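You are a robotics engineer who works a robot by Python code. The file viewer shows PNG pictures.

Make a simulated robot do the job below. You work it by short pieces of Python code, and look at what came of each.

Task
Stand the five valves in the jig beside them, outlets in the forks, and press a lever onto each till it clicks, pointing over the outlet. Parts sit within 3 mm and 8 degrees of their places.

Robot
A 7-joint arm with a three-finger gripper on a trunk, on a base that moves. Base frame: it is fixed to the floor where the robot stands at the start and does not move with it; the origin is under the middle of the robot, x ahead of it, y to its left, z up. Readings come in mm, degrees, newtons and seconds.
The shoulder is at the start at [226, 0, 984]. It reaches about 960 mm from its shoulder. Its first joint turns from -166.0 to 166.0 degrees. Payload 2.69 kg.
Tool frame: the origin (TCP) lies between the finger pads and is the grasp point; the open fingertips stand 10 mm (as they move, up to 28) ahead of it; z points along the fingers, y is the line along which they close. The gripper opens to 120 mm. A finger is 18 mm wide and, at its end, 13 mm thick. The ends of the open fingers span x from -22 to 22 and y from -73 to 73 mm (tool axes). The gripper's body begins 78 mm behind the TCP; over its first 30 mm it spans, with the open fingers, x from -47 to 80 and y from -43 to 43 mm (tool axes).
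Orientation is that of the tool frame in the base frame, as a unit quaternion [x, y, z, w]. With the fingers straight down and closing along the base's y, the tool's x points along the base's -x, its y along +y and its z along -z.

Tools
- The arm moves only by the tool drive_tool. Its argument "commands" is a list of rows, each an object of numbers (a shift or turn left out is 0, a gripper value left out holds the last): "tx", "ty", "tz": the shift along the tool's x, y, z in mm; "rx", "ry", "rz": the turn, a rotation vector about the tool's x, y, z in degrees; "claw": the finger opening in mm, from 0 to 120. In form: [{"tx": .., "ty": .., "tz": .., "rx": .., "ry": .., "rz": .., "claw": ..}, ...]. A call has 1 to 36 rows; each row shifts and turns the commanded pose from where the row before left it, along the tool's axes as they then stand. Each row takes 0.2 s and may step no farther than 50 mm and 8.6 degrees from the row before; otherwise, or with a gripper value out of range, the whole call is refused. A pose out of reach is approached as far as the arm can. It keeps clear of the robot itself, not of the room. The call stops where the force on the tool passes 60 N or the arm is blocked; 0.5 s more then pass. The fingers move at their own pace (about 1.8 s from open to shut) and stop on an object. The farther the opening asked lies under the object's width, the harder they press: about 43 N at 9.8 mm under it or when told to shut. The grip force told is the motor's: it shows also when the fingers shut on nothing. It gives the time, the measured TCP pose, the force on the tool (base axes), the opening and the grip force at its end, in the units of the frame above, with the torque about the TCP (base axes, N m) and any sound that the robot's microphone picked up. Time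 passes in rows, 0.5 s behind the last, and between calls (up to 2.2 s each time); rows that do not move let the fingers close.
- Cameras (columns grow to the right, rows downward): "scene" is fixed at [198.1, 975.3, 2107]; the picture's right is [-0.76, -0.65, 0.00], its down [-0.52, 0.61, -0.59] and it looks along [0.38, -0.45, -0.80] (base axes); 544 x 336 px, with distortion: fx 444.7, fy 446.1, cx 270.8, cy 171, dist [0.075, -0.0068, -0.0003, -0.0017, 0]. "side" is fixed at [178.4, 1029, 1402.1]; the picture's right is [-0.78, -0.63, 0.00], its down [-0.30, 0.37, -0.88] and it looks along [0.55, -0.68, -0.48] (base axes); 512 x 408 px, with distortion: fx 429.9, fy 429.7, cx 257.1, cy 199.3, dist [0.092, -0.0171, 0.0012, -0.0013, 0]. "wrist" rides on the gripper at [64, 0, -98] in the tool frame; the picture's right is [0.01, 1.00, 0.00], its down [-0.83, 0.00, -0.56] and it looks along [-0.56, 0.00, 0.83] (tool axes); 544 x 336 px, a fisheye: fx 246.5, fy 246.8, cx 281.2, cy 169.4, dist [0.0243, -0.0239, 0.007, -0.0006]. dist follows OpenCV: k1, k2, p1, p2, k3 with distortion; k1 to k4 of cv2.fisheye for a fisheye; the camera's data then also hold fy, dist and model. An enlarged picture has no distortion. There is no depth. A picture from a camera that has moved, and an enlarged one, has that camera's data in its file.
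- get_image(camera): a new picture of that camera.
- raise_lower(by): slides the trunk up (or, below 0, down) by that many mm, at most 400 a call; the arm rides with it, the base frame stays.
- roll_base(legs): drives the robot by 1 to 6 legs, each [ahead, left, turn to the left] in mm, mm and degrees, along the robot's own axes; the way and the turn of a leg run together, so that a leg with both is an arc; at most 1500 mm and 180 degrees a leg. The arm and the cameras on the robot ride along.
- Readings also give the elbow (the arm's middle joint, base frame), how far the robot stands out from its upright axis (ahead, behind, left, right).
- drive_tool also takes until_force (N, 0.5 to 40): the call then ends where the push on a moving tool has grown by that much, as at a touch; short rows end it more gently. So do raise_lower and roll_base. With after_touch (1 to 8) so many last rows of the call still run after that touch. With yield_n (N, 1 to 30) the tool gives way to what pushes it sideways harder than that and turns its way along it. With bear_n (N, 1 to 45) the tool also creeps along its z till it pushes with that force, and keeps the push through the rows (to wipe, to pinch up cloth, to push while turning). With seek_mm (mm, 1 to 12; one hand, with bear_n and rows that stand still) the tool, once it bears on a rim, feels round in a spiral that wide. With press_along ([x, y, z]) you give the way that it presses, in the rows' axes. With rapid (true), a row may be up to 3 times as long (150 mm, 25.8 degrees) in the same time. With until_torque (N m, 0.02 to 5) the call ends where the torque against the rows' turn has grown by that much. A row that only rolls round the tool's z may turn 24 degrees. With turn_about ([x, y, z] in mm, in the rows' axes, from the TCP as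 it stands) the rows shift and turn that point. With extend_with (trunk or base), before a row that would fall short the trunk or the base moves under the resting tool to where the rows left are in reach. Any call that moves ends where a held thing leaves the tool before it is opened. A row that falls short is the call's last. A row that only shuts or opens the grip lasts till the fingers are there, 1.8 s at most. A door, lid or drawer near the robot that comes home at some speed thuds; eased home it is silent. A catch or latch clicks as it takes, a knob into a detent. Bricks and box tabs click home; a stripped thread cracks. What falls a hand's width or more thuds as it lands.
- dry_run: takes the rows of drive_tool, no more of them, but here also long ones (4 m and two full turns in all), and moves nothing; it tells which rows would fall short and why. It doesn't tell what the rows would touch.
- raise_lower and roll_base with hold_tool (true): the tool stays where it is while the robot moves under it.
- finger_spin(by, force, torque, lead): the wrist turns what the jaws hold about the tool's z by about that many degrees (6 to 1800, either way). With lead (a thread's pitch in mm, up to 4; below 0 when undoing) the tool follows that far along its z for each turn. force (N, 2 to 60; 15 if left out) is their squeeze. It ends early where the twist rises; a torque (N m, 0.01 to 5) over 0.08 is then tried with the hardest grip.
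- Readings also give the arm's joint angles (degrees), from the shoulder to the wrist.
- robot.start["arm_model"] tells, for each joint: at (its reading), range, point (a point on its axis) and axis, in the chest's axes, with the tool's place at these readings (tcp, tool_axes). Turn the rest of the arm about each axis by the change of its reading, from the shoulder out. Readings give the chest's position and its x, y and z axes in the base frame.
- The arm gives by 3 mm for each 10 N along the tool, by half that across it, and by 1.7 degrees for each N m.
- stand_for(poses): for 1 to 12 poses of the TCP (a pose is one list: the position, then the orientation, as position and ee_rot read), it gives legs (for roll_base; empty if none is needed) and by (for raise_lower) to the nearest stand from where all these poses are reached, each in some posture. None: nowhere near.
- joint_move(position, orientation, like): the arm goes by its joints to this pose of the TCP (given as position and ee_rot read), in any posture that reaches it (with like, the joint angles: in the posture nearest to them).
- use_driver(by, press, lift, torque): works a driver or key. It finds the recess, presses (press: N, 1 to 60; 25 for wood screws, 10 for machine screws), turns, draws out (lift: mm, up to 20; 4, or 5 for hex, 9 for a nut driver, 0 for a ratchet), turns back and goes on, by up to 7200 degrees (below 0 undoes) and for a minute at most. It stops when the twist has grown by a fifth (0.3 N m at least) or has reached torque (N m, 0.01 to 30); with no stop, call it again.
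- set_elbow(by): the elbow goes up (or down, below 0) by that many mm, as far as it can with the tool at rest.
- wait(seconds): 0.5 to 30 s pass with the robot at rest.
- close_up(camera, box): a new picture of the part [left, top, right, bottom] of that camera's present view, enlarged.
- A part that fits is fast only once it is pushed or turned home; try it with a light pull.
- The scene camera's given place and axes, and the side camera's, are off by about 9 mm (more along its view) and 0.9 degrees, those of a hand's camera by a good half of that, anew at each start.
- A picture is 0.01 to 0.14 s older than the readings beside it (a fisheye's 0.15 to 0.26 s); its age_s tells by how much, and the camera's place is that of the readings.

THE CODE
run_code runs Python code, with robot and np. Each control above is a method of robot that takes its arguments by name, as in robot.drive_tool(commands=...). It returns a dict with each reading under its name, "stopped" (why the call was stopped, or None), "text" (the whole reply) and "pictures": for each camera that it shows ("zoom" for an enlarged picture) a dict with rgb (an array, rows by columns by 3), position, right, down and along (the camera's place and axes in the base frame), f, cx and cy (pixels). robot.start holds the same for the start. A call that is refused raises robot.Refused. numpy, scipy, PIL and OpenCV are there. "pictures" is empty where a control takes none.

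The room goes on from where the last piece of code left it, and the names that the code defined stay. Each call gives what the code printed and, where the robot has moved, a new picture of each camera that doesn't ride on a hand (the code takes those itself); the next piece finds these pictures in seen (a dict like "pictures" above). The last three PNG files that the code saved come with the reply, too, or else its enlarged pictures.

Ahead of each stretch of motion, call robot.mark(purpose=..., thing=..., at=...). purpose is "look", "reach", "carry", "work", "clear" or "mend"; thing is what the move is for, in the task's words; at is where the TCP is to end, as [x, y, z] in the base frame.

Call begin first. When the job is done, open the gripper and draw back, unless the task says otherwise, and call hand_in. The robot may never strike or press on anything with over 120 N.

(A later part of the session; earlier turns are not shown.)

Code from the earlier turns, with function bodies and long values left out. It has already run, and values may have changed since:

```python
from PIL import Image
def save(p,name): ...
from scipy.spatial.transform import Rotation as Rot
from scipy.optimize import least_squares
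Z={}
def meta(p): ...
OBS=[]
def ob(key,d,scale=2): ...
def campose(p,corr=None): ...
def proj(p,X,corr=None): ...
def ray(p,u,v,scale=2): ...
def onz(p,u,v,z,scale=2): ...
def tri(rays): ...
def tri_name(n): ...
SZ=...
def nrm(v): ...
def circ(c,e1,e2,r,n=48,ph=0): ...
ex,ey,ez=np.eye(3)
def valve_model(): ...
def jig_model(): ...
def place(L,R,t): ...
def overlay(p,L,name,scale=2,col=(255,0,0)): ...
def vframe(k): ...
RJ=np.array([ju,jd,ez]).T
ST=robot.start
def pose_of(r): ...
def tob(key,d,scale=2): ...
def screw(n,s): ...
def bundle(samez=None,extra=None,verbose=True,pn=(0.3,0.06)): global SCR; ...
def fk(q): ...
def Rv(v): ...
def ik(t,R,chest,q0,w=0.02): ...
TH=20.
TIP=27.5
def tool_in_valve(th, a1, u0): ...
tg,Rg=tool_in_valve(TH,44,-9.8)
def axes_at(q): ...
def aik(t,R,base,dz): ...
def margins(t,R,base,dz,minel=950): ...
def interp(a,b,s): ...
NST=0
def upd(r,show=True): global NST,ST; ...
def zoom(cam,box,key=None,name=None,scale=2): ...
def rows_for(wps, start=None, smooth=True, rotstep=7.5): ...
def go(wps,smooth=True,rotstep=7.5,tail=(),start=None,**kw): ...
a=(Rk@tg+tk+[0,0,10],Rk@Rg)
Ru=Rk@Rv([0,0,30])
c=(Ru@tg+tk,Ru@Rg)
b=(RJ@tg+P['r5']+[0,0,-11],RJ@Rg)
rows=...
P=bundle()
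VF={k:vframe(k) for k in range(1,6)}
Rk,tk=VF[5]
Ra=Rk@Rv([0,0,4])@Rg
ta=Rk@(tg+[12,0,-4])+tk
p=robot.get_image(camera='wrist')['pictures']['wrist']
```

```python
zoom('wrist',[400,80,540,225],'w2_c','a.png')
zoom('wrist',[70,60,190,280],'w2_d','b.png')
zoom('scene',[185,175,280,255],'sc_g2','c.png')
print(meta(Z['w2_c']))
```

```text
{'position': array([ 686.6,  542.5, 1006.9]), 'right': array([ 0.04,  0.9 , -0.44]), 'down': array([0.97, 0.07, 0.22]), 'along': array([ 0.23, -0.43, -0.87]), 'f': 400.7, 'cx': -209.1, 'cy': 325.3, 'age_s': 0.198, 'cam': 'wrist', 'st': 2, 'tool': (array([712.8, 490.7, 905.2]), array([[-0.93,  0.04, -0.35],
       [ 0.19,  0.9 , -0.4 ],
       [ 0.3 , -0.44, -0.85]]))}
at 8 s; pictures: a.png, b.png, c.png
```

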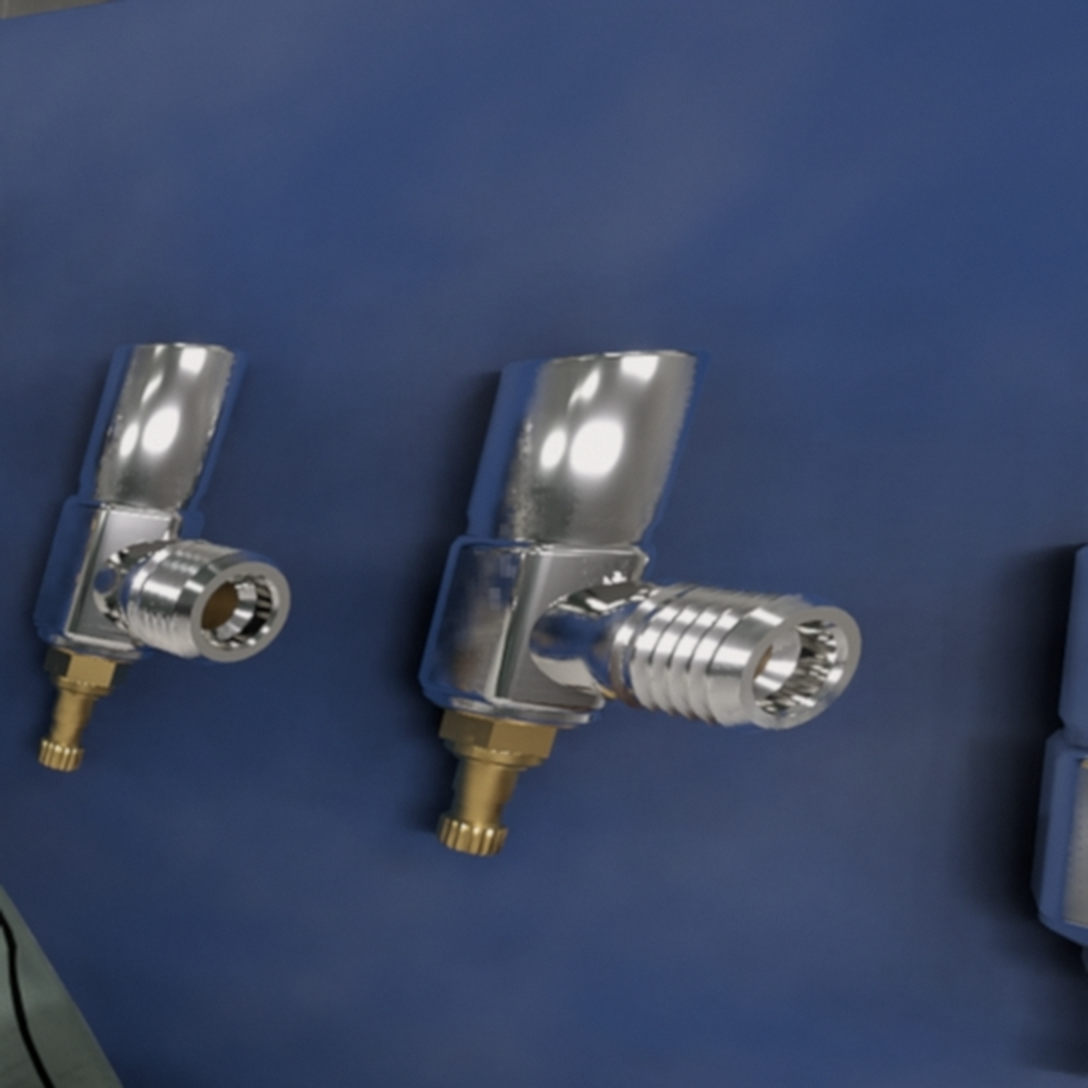

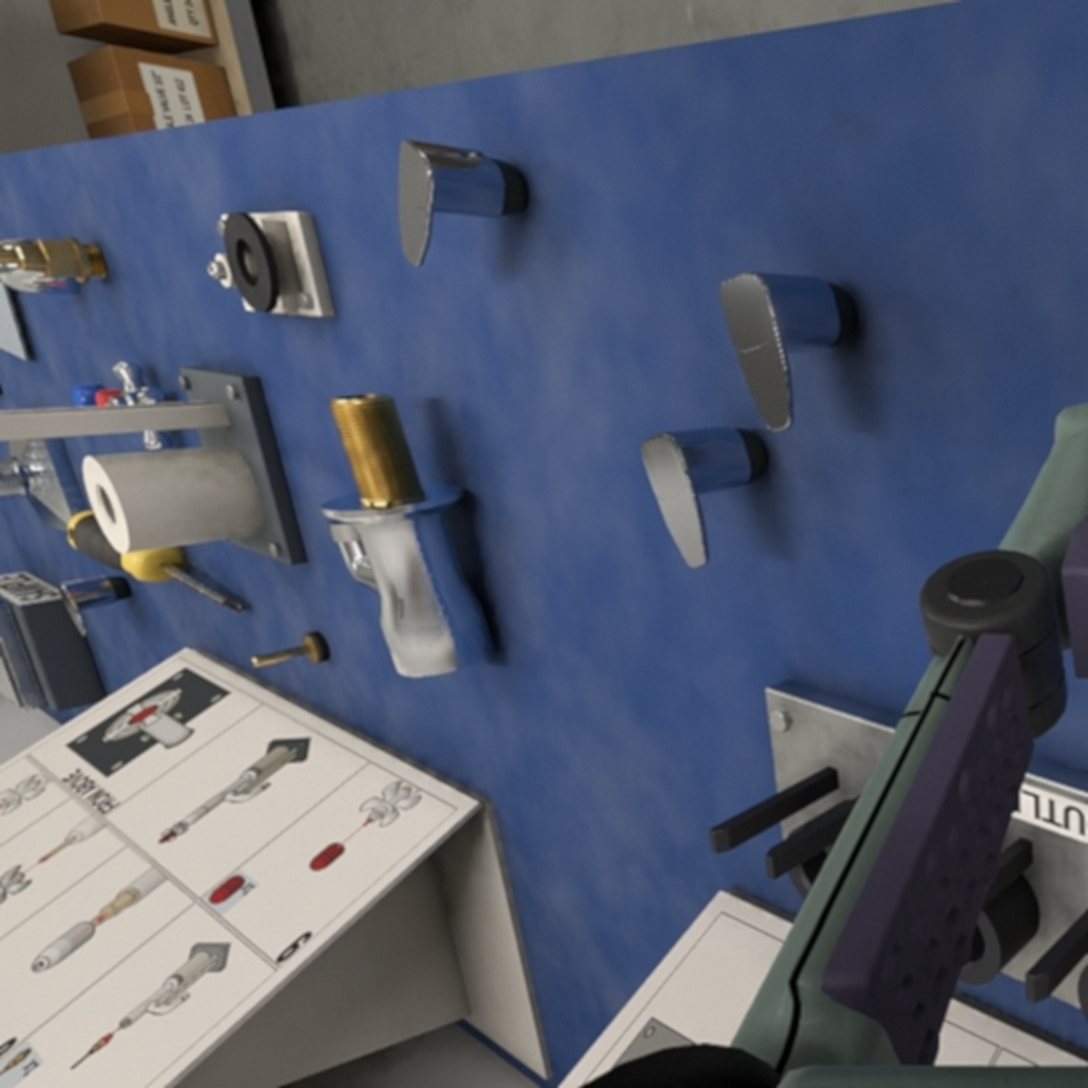

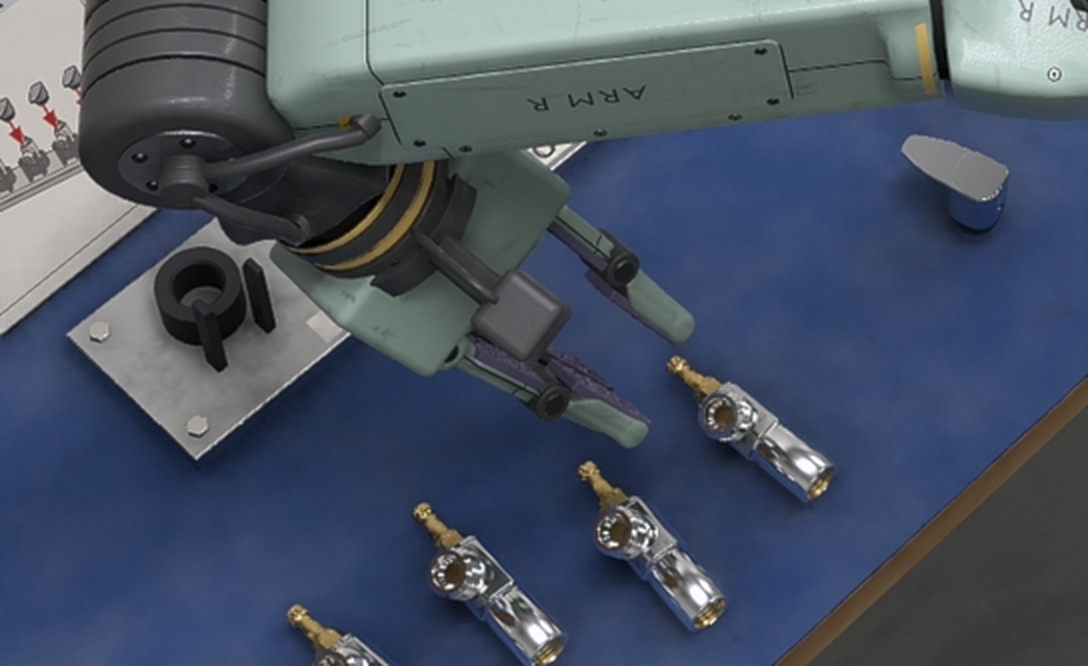

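```python
ob('w2_a',dict(o5=(339,517),s5=(327,757),o4=(845,469),i5=(331,241)))
ob('w2_b',dict(cFR=(194,281),bFR=(208,320),kBR=(138,528),r3=(638,674),L2t=(110,129)))
ob('w2_c',dict(o3=(240,611),s3=(62,754),o2=(800,667),s2=(474,836)))
ob('w2_d',dict(pBL=(478,803),pBR=(186,649),kBR=(721,892),cFR=(767,689),bFR=(779,720),wh=(105,504),waC=(311,213),waL=(329,316),L3t=(416,266),L1t=(779,430),L2t=(698,567),pbackL=(546,1077)))
ob('w2_a',dict(K1=(720,773),T1=(473,544),T2=(219,659),T3=(228,770)))
ob('w2_b',dict(K2=(460,144)))
ob('sd_g2',dict(K1=(456,424),K2=(551,273),T2=(622,426),T3=(586,415),T1=(586,512)))
ob('sc_g2',dict(K1=(552,402),K2=(624,267),T1=(651,421),T2=(677,346)))
tob('sd_g2',dict(A=(106,185),B=(164,199),D=(251,295)))
P=bundle()
for n in ['r1','r5','i5','s5','o5','cFL','tFL','tBL']: print(n,P[n])
t,R=pose_of(ST)
for n in ['K1','K2','T1','T2','T3']: print(n,(P[n]-t)@R)
VF={k:vframe(k) for k in range(1,6)}
def valve_model():
    L=[circ([0,0,0],ex,ey,9.5),circ([0,0,26.5],ex,ey,9.5)]
    h0=circ([0,0,27],ex,ey,11.4,6);h1=circ([0,0,52],ex,ey,11.4,6);L+=[h0,h1]+[np.array([a,b]) for a,b in zip(h0,h1)]
    L+=[circ([27.5,0,40],ey,ez,8.5),circ([24.5,0,40],ey,ez,9.8),circ([15,0,40],ey,ez,9.8)]
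    L+=[circ([0,0,60],ex,ey,6.5),circ([0,0,74],ex,ey,3.8),circ([0,0,78.5],ex,ey,3.8)]
    return L
def box(lo,hi):
    b=np.array([[lo[0],lo[1],lo[2]],[hi[0],lo[1],lo[2]],[hi[0],hi[1],lo[2]],[lo[0],hi[1],lo[2]],[lo[0],lo[1],lo[2]]],float);t=b.copy();t[:,2]=hi[2]
    return [b,t]+[np.array([p,q]) for p,q in zip(b,t)]
def finger_model(g): return box([4,g/2,TIP-33],[22,g/2+13,TIP])+box([-22,g/2,TIP-33],[-4,g/2+13,TIP])+box([-9,-g/2-13,TIP-33],[9,-g/2,TIP])
L=place(valve_model(),*VF[5])+place(valve_model(),*VF[4])+place(finger_model(26),R,t)
overlay(Z['w2_a'],L,'a.png'); overlay(Z['sd_g2'],L,'b.png')
```

```text
{'scene': array([ 1.44,  4.81,  9.18, -0.32,  0.74, -0.01]), 'side': array([ 7.99, -0.7 , -4.09, -0.29, -0.11,  0.51]), 'wrist': array([-0.38, -2.4 , -2.03,  0.02, -0.11, -0.12])} [  17.02   40.59 -125.86  -90.05] rms 0.71
{0: array([-0.02, -0.03, -0.03,  0.01, -0.02, -0.1 ]), 1: array([0.06, 0.05, 0.01, 0.1 , 0.02, 0.02]), 2: array([-0.02, -0.02,  0.03, -0.1 ,  0.03,  0.09])}
bad w0_jig r1 [-2.22  0.68]
bad w0_jig o4 [1.48 1.54]
bad w2_d waC [-1.11  2.03]
bad sd_g2 T3 [ 2.09 -0.86]
bad sd_g2 T1 [ 1.91 -2.14]
bad sc_g2 K1 [1.45 1.7 ]
bad sc_g2 K2 [0.15 2.4 ]
r1 [871.38 550.52 849.22]
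r5 [851.89 304.26 849.17]
i5 [635.94 453.35 830.13]
s5 [711.99 450.34 830.76]
o5 [676.16 465.66 854.32]
cFL [825.02 599.82 829.89]
tFL [620.45 757.52 821.36]
tBL [1175.51  712.52  821.39]
K1 [ 25.53  25.92 -22.69]
K2 [ 12.8  -26.74 -22.98]
T1 [23.47 13.   28.8 ]
T2 [ 10.77 -14.21  27.9 ]
T3 [ -1.2  -13.42  24.44]
1 len 75.9 ao 40.4 ur 27.4 lean 29.6 yaw 8.9
2 len 76.6 ao 40.3 ur 27.3 lean 29.8 yaw -2.0
3 len 76.2 ao 39.8 ur 27.4 lean 30.2 yaw -8.6
4 len 76.1 ao 40.0 ur 27.7 lean 31.5 yaw -11.1
5 len 76.1 ao 39.9 ur 27.6 lean 30.2 yaw -2.3
at 8 s; pictures: a.png, b.png
```

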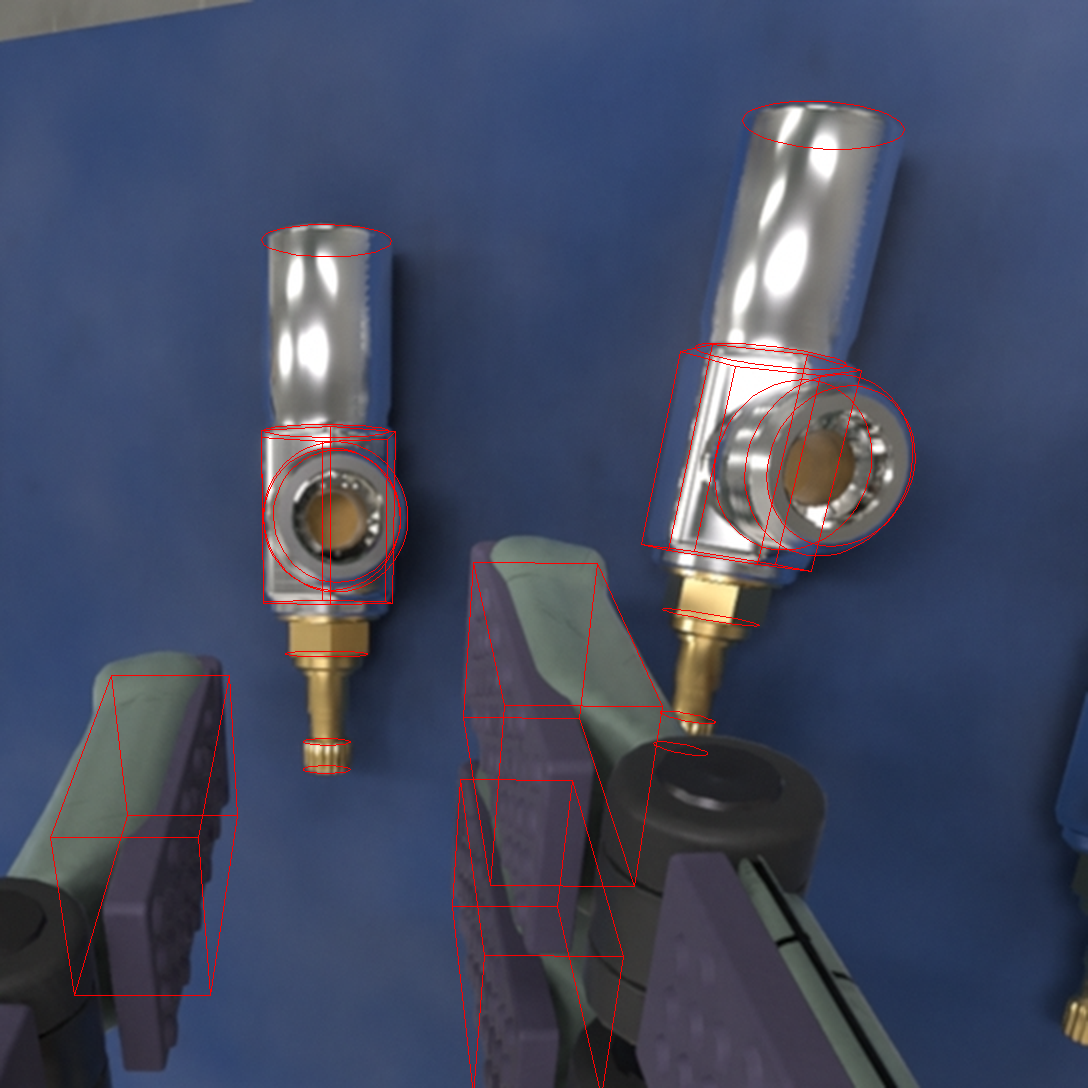

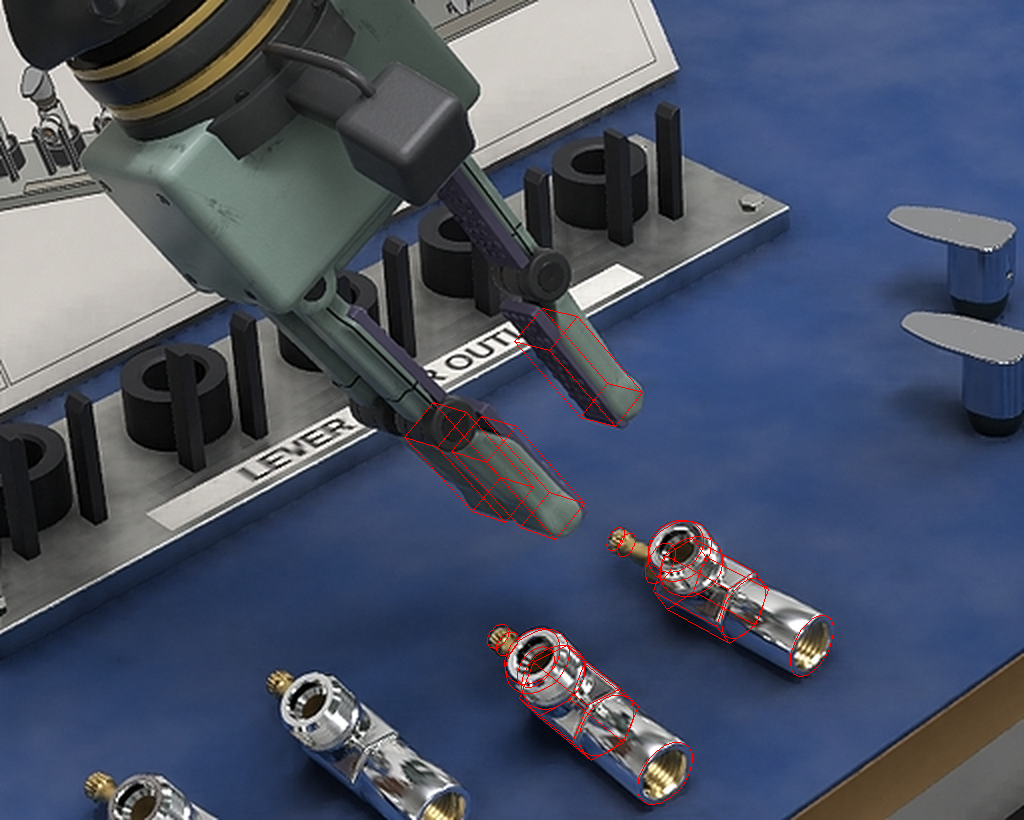

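```python
for k in ['w0_jig','w0_v5','w1_a','w2_a','w2_c']:
    p=Z[k]; t,R=p['tool']; Rc=np.array([p['right'],p['down'],p['along']]).T
    print(k,(p['position']-t)@R,np.degrees(Rot.from_matrix(R.T@Rc).as_rotvec()))
OBS[:]=[o for o in OBS if o[1]!='T3' and not (o[1] in('T1','T2') and o[0]=='sc_g2')]
tt,RR=pose_of(ST)
def extra(X,corr):
    f=lambda n:(X[n]-tt)@RR
    return np.r_[(f('T1')-[21.7,13.3,27.5])/0.35,(f('T2')-[8.7,-13.3,27.5])/0.35,(f('K1')[1]+f('K2')[1])/0.4,(f('K1')[2]-f('K2')[2])/0.2,(f('K1')[0]-f('K2')[0]-13)/0.3]
P=bundle(extra=extra)
for n in ['r1','r5','i5','s5','o5','cFL','tFL','tBL']: print(n,P[n])
for n in ['K1','K2','T1','T2']: print(n,(P[n]-tt)@RR)
VF={k:vframe(k) for k in range(1,6)}
```

```text
w0_jig [ 63.8    0.47 -99.2 ] [-26.6  -26.24  86.71]
w0_v5 [ 63.8    0.47 -99.2 ] [-26.6  -26.24  86.71]
w1_a [ 64.     0.07 -98.7 ] [-26.58 -26.4   86.86]
w2_a [ 64.95   0.93 -97.43] [-26.55 -26.34  86.98]
w2_c [ 64.95   0.93 -97.43] [-26.55 -26.34  86.98]
{'scene': array([ 1.92,  5.65,  6.98, -0.25,  0.65,  0.02]), 'side': array([ 7.62, -1.51, -5.76, -0.3 , -0.18,  0.52]), 'wrist': array([ 0.21, -0.92, -2.13,  0.03, -0.09, -0.16])} [  17.05   41.77 -127.28  -91.44] rms 0.71
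{0: array([ 0.23, -0.08, -0.24, -0.  ,  0.01, -0.16]), 1: array([ 0.03,  0.28, -0.04,  0.13,  0.04,  0.02]), 2: array([ 0.27, -0.07,  0.28, -0.08,  0.02,  0.1 ])}
bad w0_jig bFL [-0.96  1.9 ]
bad w0_jig r1 [-2.23  0.9 ]
bad w0_jig o4 [1.49 1.46]
bad w0_l pBR [ 1.71 -1.26]
bad w2_d waC [-1.12  1.97]
bad sd_g2 T1 [ 1.83 -2.39]
bad sc_g2 K1 [1.47 1.49]
bad sc_g2 K2 [0.24 2.1 ]
r1 [873.76 551.24 849.14]
r5 [854.21 304.51 849.08]
i5 [637.56 453.89 830.16]
s5 [713.79 450.89 830.77]
o5 [677.85 466.21 854.4 ]
cFL [827.24 600.61 829.73]
tFL [622.15 758.44 821.17]
tBL [1179.04  713.81  821.21]
K1 [ 24.15  26.41 -23.79]
K2 [ 11.15 -26.39 -23.79]
T1 [22.06 13.47 27.74]
T2 [  8.98 -13.73  27.5 ]
1 len 76.2 ao 40.4 ur 27.5 lean 29.7 yaw 8.9
2 len 76.7 ao 40.3 ur 27.4 lean 29.8 yaw -2.0
3 len 76.3 ao 39.8 ur 27.4 lean 30.1 yaw -8.6
4 len 76.3 ao 40.0 ur 27.7 lean 31.4 yaw -11.1
5 len 76.3 ao 40.0 ur 27.7 lean 30.2 yaw -2.3
at 8 s; pictures: none, as the robot has not moved
```

```python
CT=np.array([64.1,0.1,-98.2]); CR=Rv([-26.58,-26.33,86.85])
def fuse(tool,p):
    Rc=np.array([p['right'],p['down'],p['along']]).T; U,_,Vt=np.linalg.svd(Rc); Rc=U@Vt
    R=interp(tool,(tool[0],Rc@CR.T),.5)[1]; return (tool[0]+p['position']-R@CT)/2,R
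def setpose(p,tool):
    p['tool']=tool
    if p['cam']=='wrist':
        t,R=tool; p['position']=t+R@CT; p['right'],p['down'],p['along']=(R@CR).T
TP={}
for k in ['w0_jig','w1_a','w2_a']: TP[Z[k]['st']]=fuse(Z[k]['tool'],Z[k])
for k in Z: setpose(Z[k],TP[Z[k]['st']])
def cur():
    if NST not in TP: TP[NST]=fuse(pose_of(ST),robot.get_image(camera='wrist')['pictures']['wrist'])
    return TP[NST]
def zoom(cam,box,key=None,name=None,scale=2):
    r=robot.close_up(camera=cam,box=[int(round(b)) for b in box]); p=r['pictures']['zoom']; p['cam']=cam; p['st']=NST; setpose(p,cur())
    if key: Z[key]=p
    if name:
        im=Image.fromarray(p['rgb']); im=im.resize((im.width*scale,im.height*scale),Image.LANCZOS); im.save(name)
    return p
tt,RR=TP[2]
P=bundle(extra=extra,pn=(0.3,0.08))
for n in ['r1','r5','i5','s5','o5','cFL','tFL','tBL']: print(n,P[n])
for n in ['K1','K2','T1','T2']: print(n,(P[n]-tt)@RR)
VF={k:vframe(k) for k in range(1,6)}
print(tt)
L=place(valve_model(),*VF[5])+place(valve_model(),*VF[4])+place(finger_model(26),RR,tt)
overlay(Z['w2_a'],L,'a.png')
```

```text
{'scene': array([ 0.78,  4.98,  6.49, -0.3 ,  0.7 , -0.04]), 'side': array([ 7.43, -2.45, -6.46, -0.39, -0.16,  0.44]), 'wrist': array([ 0.87, -1.79, -1.78,  0.01, -0.09, -0.15])} [  17.04   42.04 -127.37  -91.42] rms 0.66
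{0: array([ 0.18, -0.08, -0.22,  0.01, -0.02, -0.09]), 1: array([0.03, 0.2 , 0.02, 0.07, 0.03, 0.02]), 2: array([ 0.09, -0.02,  0.2 , -0.07,  0.06,  0.07])}
bad w0_jig r1 [-2.07  0.55]
bad w0_jig o4 [1.59 1.54]
bad w0_l pBR [ 1.93 -1.25]
bad w2_d waC [-1.14  2.01]
bad sd_g2 T1 [ 1.81 -2.6 ]
bad sc_g2 K1 [1.59 1.39]
bad sc_g2 K2 [0.35 2.12]
r1 [873.49 551.61 848.19]
r5 [854.09 304.65 848.14]
i5 [637.15 454.01 829.49]
s5 [713.45 451.05 830.02]
o5 [677.5  466.35 853.71]
cFL [826.94 600.96 828.87]
tFL [622.21 758.55 819.66]
tBL [1178.87  714.46  819.69]
K1 [ 23.97  26.39 -23.77]
K2 [ 10.92 -26.35 -23.8 ]
T1 [21.91 13.45 27.71]
T2 [  8.81 -13.7   27.47]
1 len 76.2 ao 40.4 ur 27.5 lean 29.6 yaw 8.9
2 len 76.8 ao 40.3 ur 27.4 lean 29.8 yaw -1.9
3 len 76.3 ao 39.8 ur 27.5 lean 30.1 yaw -8.5
4 len 76.4 ao 40.0 ur 27.8 lean 31.4 yaw -11.0
5 len 76.4 ao 40.0 ur 27.7 lean 30.1 yaw -2.2
[712.27 490.97 904.83]
at 8 s; pictures: a.png
```

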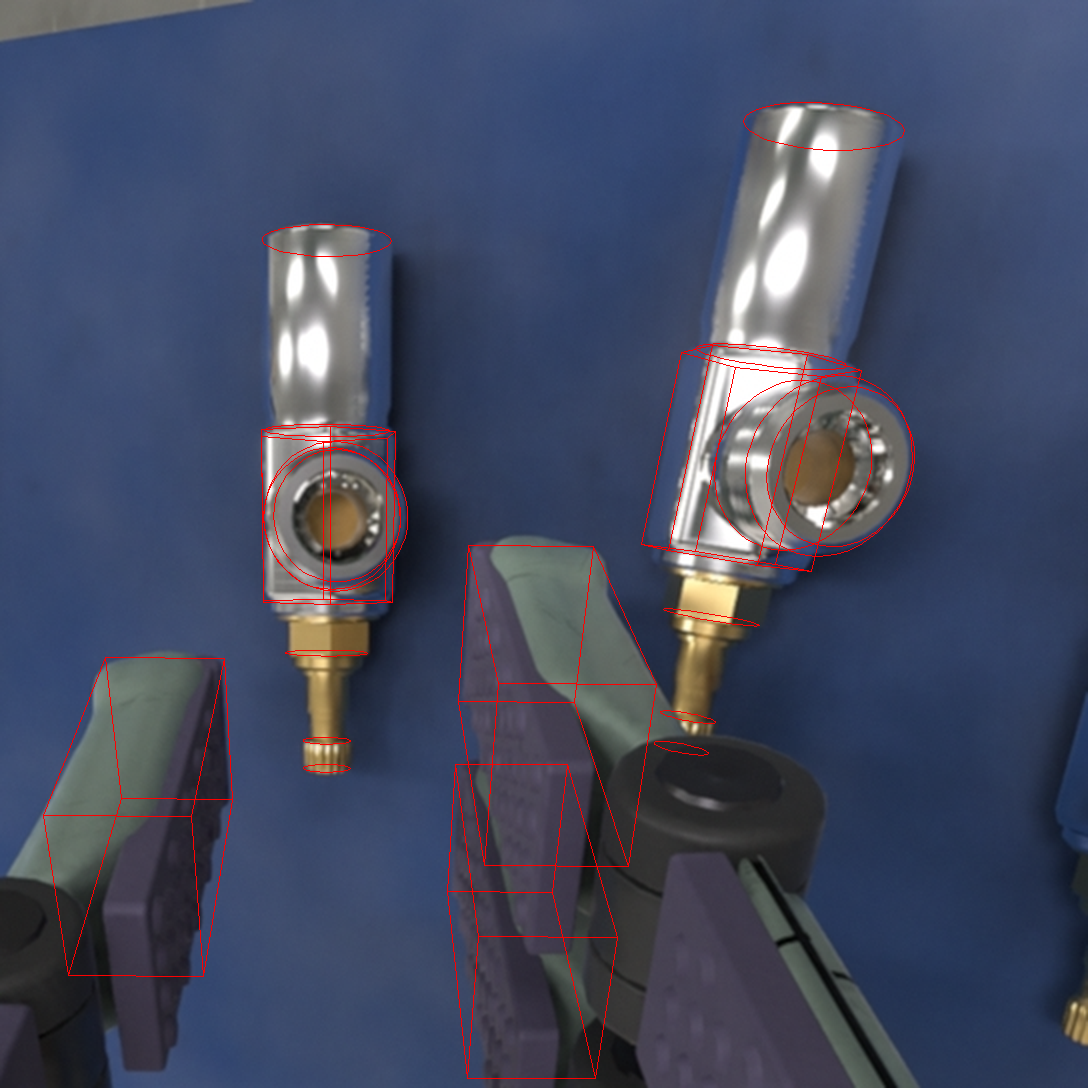

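```python
ZT=819.8
def lying(k):
    a=P['s%d'%k]-P['i%d'%k]; a[2]=0; a=nrm(a); s=np.cross(ez,a); o=P['i%d'%k].copy(); o[2]=ZT
    return o-5.7*s,a,s            # pivot edge at inlet end
def vpose(k,lam):
    o,a,s=lying(k); u=np.cos(np.radians(lam))*ez+np.sin(np.radians(lam))*s
    return np.array([u,np.cross(a,u),a]).T,o+11.4*u
def grip_pose(k,lam,a1,h=1.8,dw=0,gap=26):
    Rk,tk=vpose(k,lam); l=np.radians(lam)
    u0=(h+(gap/2+13+dw)*np.sin(l))/np.cos(l)-11.4
    t,R=tool_in_valve(TH,a1,u0); t=t+R[:,1]*dw
    return Rk@t+tk,Rk@R
def go(wps,smooth=True,rotstep=7.5,tail=(),start=None,**kw):
    rows=rows_for(wps,start=start or cur(),smooth=smooth,rotstep=rotstep)+list(tail); r=upd(robot.drive_tool(commands=rows,**kw))
    t,R=cur(); print('  rows',len(rows),'err',t-wps[-1][0],np.degrees(Rot.from_matrix(R@wps[-1][1].T).as_rotvec())); return r
e=grip_pose(5,26,39,2.5,2)
for g in [e,grip_pose(5,13,41,2.5,1),grip_pose(5,0,43)]:
    print(g[0],min(l[:,2].min() for l in place(finger_model(26),g[1],g[0]))-ZT)
robot.mark(purpose='reach',thing='first valve',at=list(e[0]))
go([(e[0],e[1],14)])
t,R=cur()
L=place(valve_model(),*vpose(5,30))+place(finger_model(26),R,t)
overlay(zoom('wrist',[200,50,360,210],'w3_a'),L,'a.png'); overlay(zoom('side',[200,215,280,285],'sd_g3'),L,'b.png')
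```

```text
[700.35 469.5  863.69] 2.5000000000001137
[699.06 456.37 860.66] 2.5
[698.11 445.94 854.97] 1.7999999999999545
t 9.7 pos [700.3, 471.3, 865.2] q [0.054, 0.959, -0.221, -0.172] F [-0.3, -0.1, 0.4] T [0.04, 0.01, -0.02] gap 26.0 grip 0.0 
  J [48.2, 112.3, -98.7, 96.4, -71.1, 111.9, -129.4] elbow [507.0, 344.1, 1115.0] chest [156.9, 567.5, 984.8] stopped None
  > joints allow a turn about the tool's z of: [300.0, -40.0]
  rows 5 err [-0.49  1.58  1.34] [-0.33 -0.12  0.47]
at 10 s; pictures: scene, side, a.png, b.png
```

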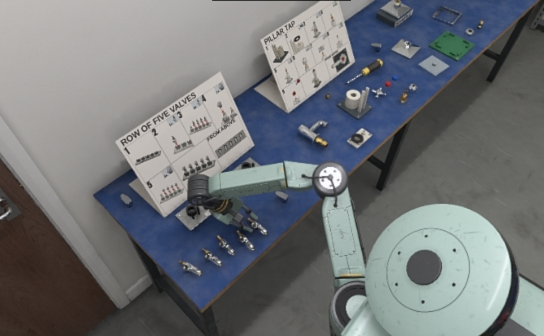

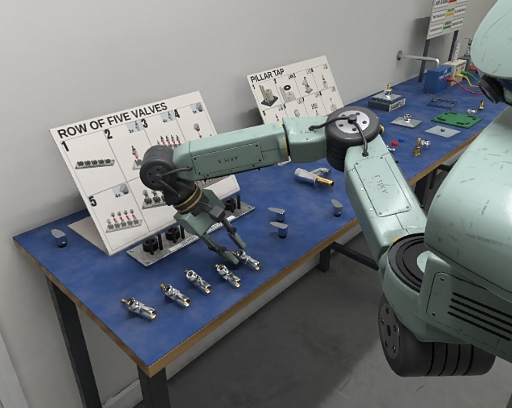

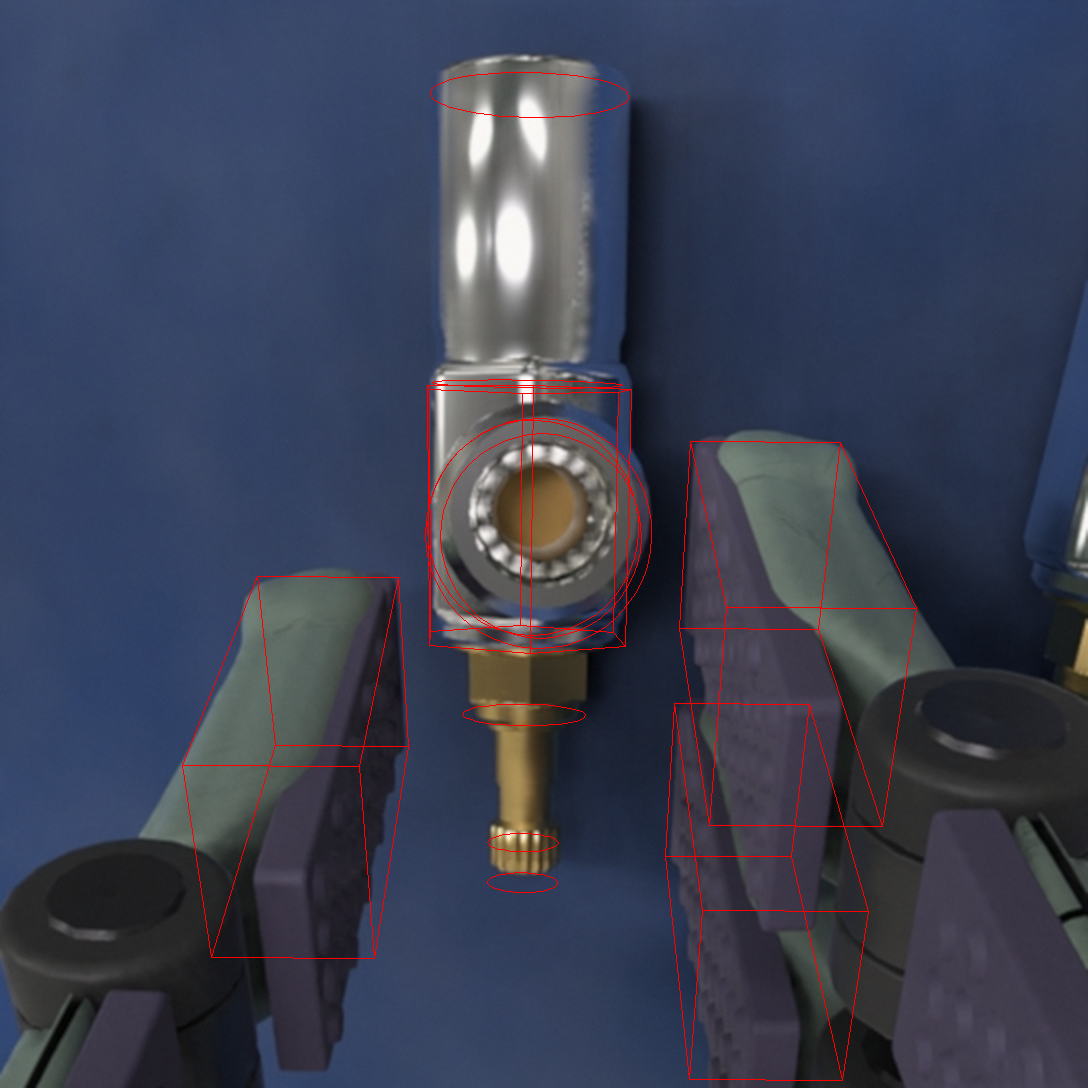

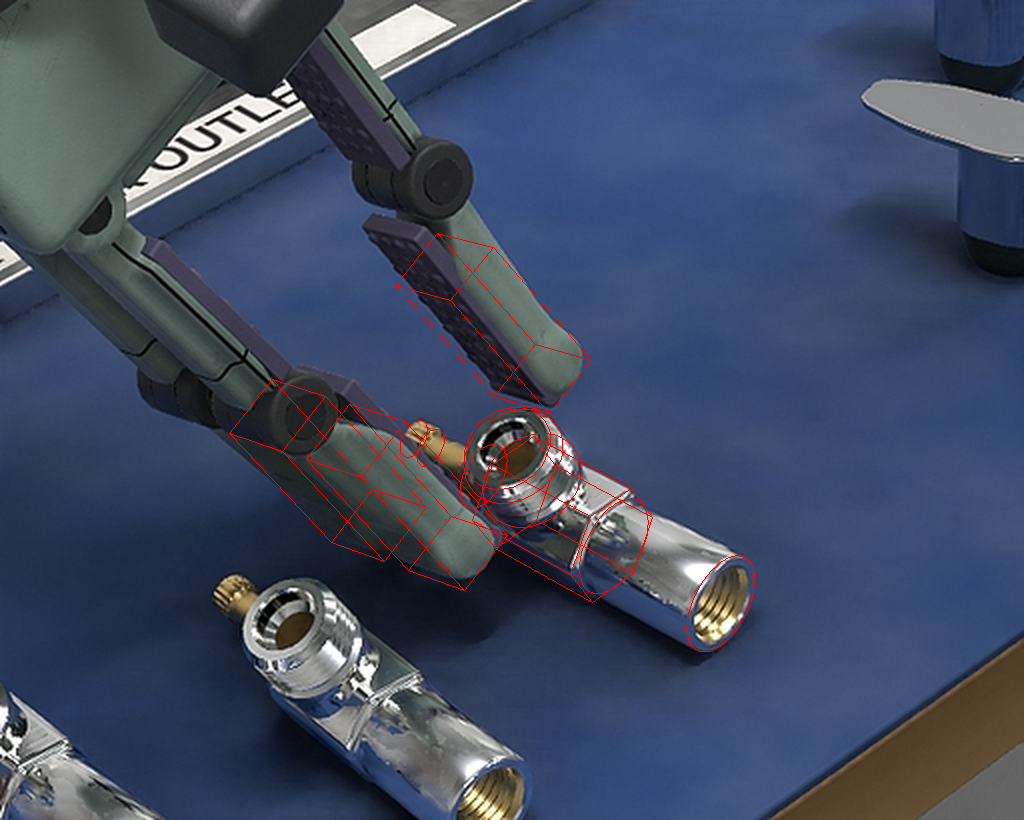

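```python
def relocate(p,pairs,scale=2,sig=(1.0,0.15),others=()):
    # refine the tool pose of this state from known points seen in a wrist picture
    t,R=p['tool']
    def f(x):
        r=[x[:3]/sig[0],x[3:]/sig[1]]
        for pp,prs in [(p,pairs)]+list(others):
            q=dict(pp); setpose(q,(t+x[:3],Rv(x[3:])@R))
            r+=[(proj(q,X)-((np.array(uv)+.5)/scale-.5))/1.0 for X,uv in prs]
        return np.concatenate(r)
    s=least_squares(f,np.zeros(6)); print('shift',s.x,'res',s.fun[6:]); return t+s.x[:3],Rv(s.x[3:])@R
st=relocate(Z['w3_a'],[(P['o5'],(542,512)),(P['s5'],(524,848))])
g=grip_pose(5,0,43)
robot.mark(purpose='reach',thing='first valve',at=list(g[0]))
wp=[grip_pose(5,20,39.5,2.5,0),grip_pose(5,13,40.5,2.3,0),grip_pose(5,6,42,2,0),g]
go([(a,b,6) for a,b in wp],start=st,rotstep=5)
t,R=cur()
L=place(valve_model(),*vpose(5,5))+place(finger_model(26),R,t)
overlay(zoom('wrist',[200,50,360,210],'w4_a'),L,'a.png'); overlay(zoom('side',[205,210,285,280],'sd_g4'),L,'b.png')
```

```text
shift [ 1.9  -0.2  -0.04 -0.03 -0.02 -0.04] res [ 0.47  0.47 -0.63 -0.21]
t 11.7 pos [697.5, 444.4, 855.4] q [0.019, 0.985, 0.006, -0.172] F [-0.3, 0.2, 0.0] T [-0.03, 0.04, 0.0] gap 26.0 grip 0.1 
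  J [61.4, 103.9, -89.6, 93.7, -64.3, 105.5, -143.9] elbow [454.4, 276.0, 1073.2] chest [156.9, 567.5, 984.8] stopped None
  > joints allow a turn about the tool's z of: [320.0, -30.0]
  rows 9 err [-1.51 -1.65  0.68] [ 0.32 -0.19 -0.06]
at 12 s; pictures: scene, side, a.png, b.png
```

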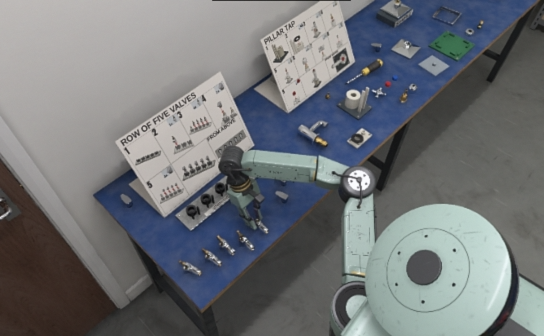

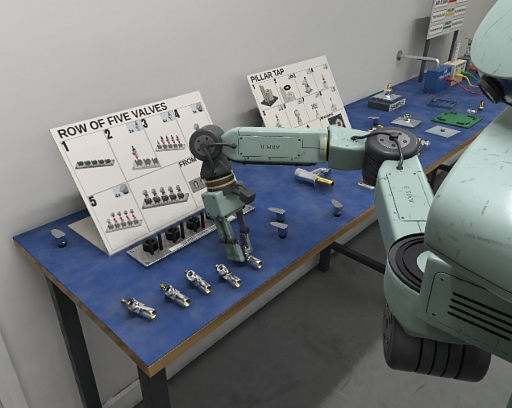

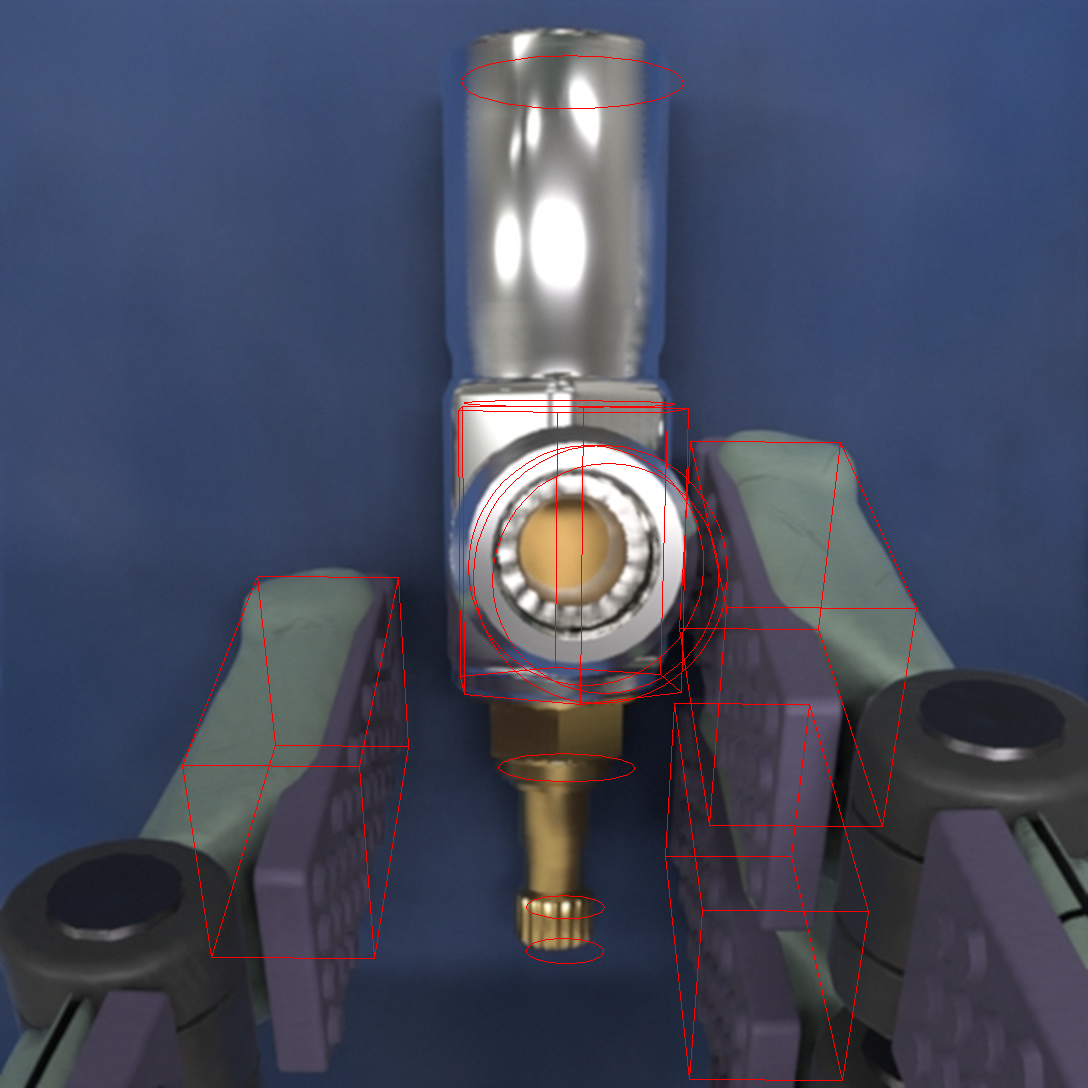

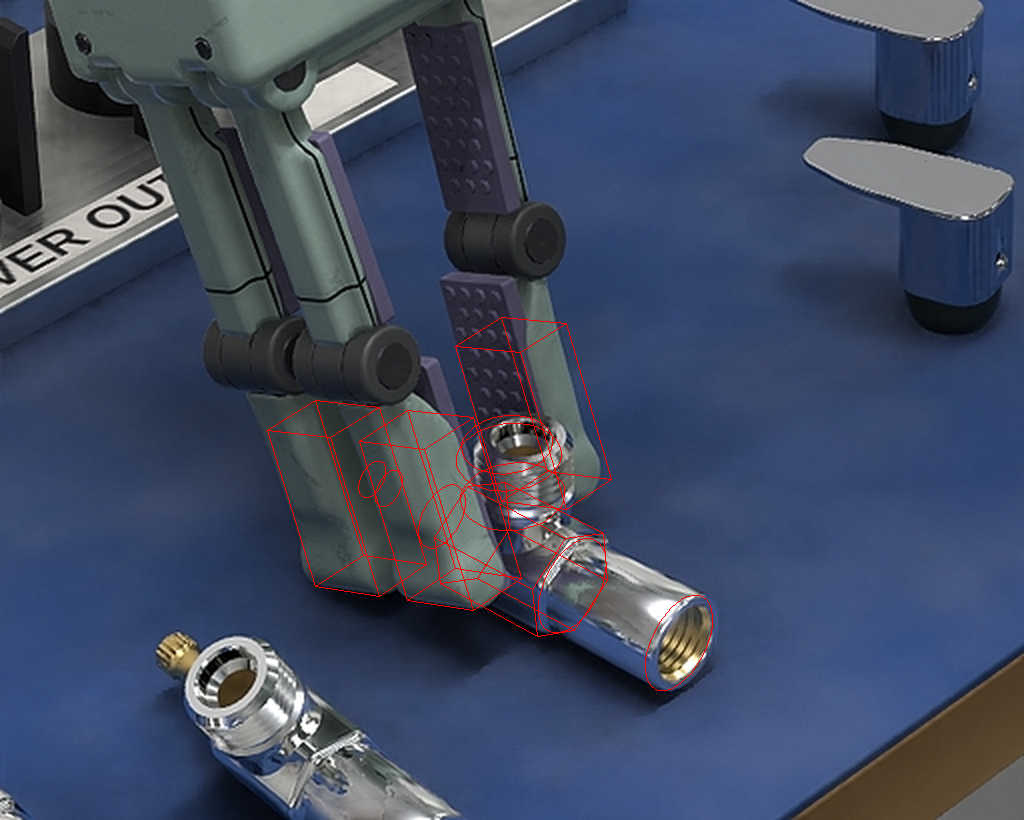

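```python
upd(robot.drive_tool(commands=[dict(claw=12)]))
t,R=cur()
HV=(Rg.T, -Rg.T@tool_in_valve(TH,43,-9.6)[0])  # valve in tool
def held(H,tool=None):
    t,R=tool or cur(); return R@H[0],t+R@H[1]
L=place(valve_model(),*held(HV))
overlay(zoom('wrist',[200,50,360,210],'w5_a'),L,'a.png'); overlay(zoom('side',[205,210,285,280],'sd_g5'),L,'b.png'); overlay(zoom('scene',[225,195,290,245],'sc_g5'),L,'c.png')
```

```text
t 13.2 pos [697.6, 444.6, 855.5] q [0.019, 0.985, 0.006, -0.172] F [-0.4, 0.9, 0.2] T [-0.03, 0.0, -0.01] gap 20.1 grip 33.2 
  J [61.4, 103.9, -89.6, 93.7, -64.3, 105.5, -143.9] elbow [454.2, 279.6, 1069.7] chest [156.9, 567.6, 984.8] stopped None
  > mean force: [-0.12, -0.17, 0.08]
  > joints allow a turn about the tool's z of: [320.0, -30.0]
at 13 s; pictures: scene, side, a.png, b.png, c.png
```

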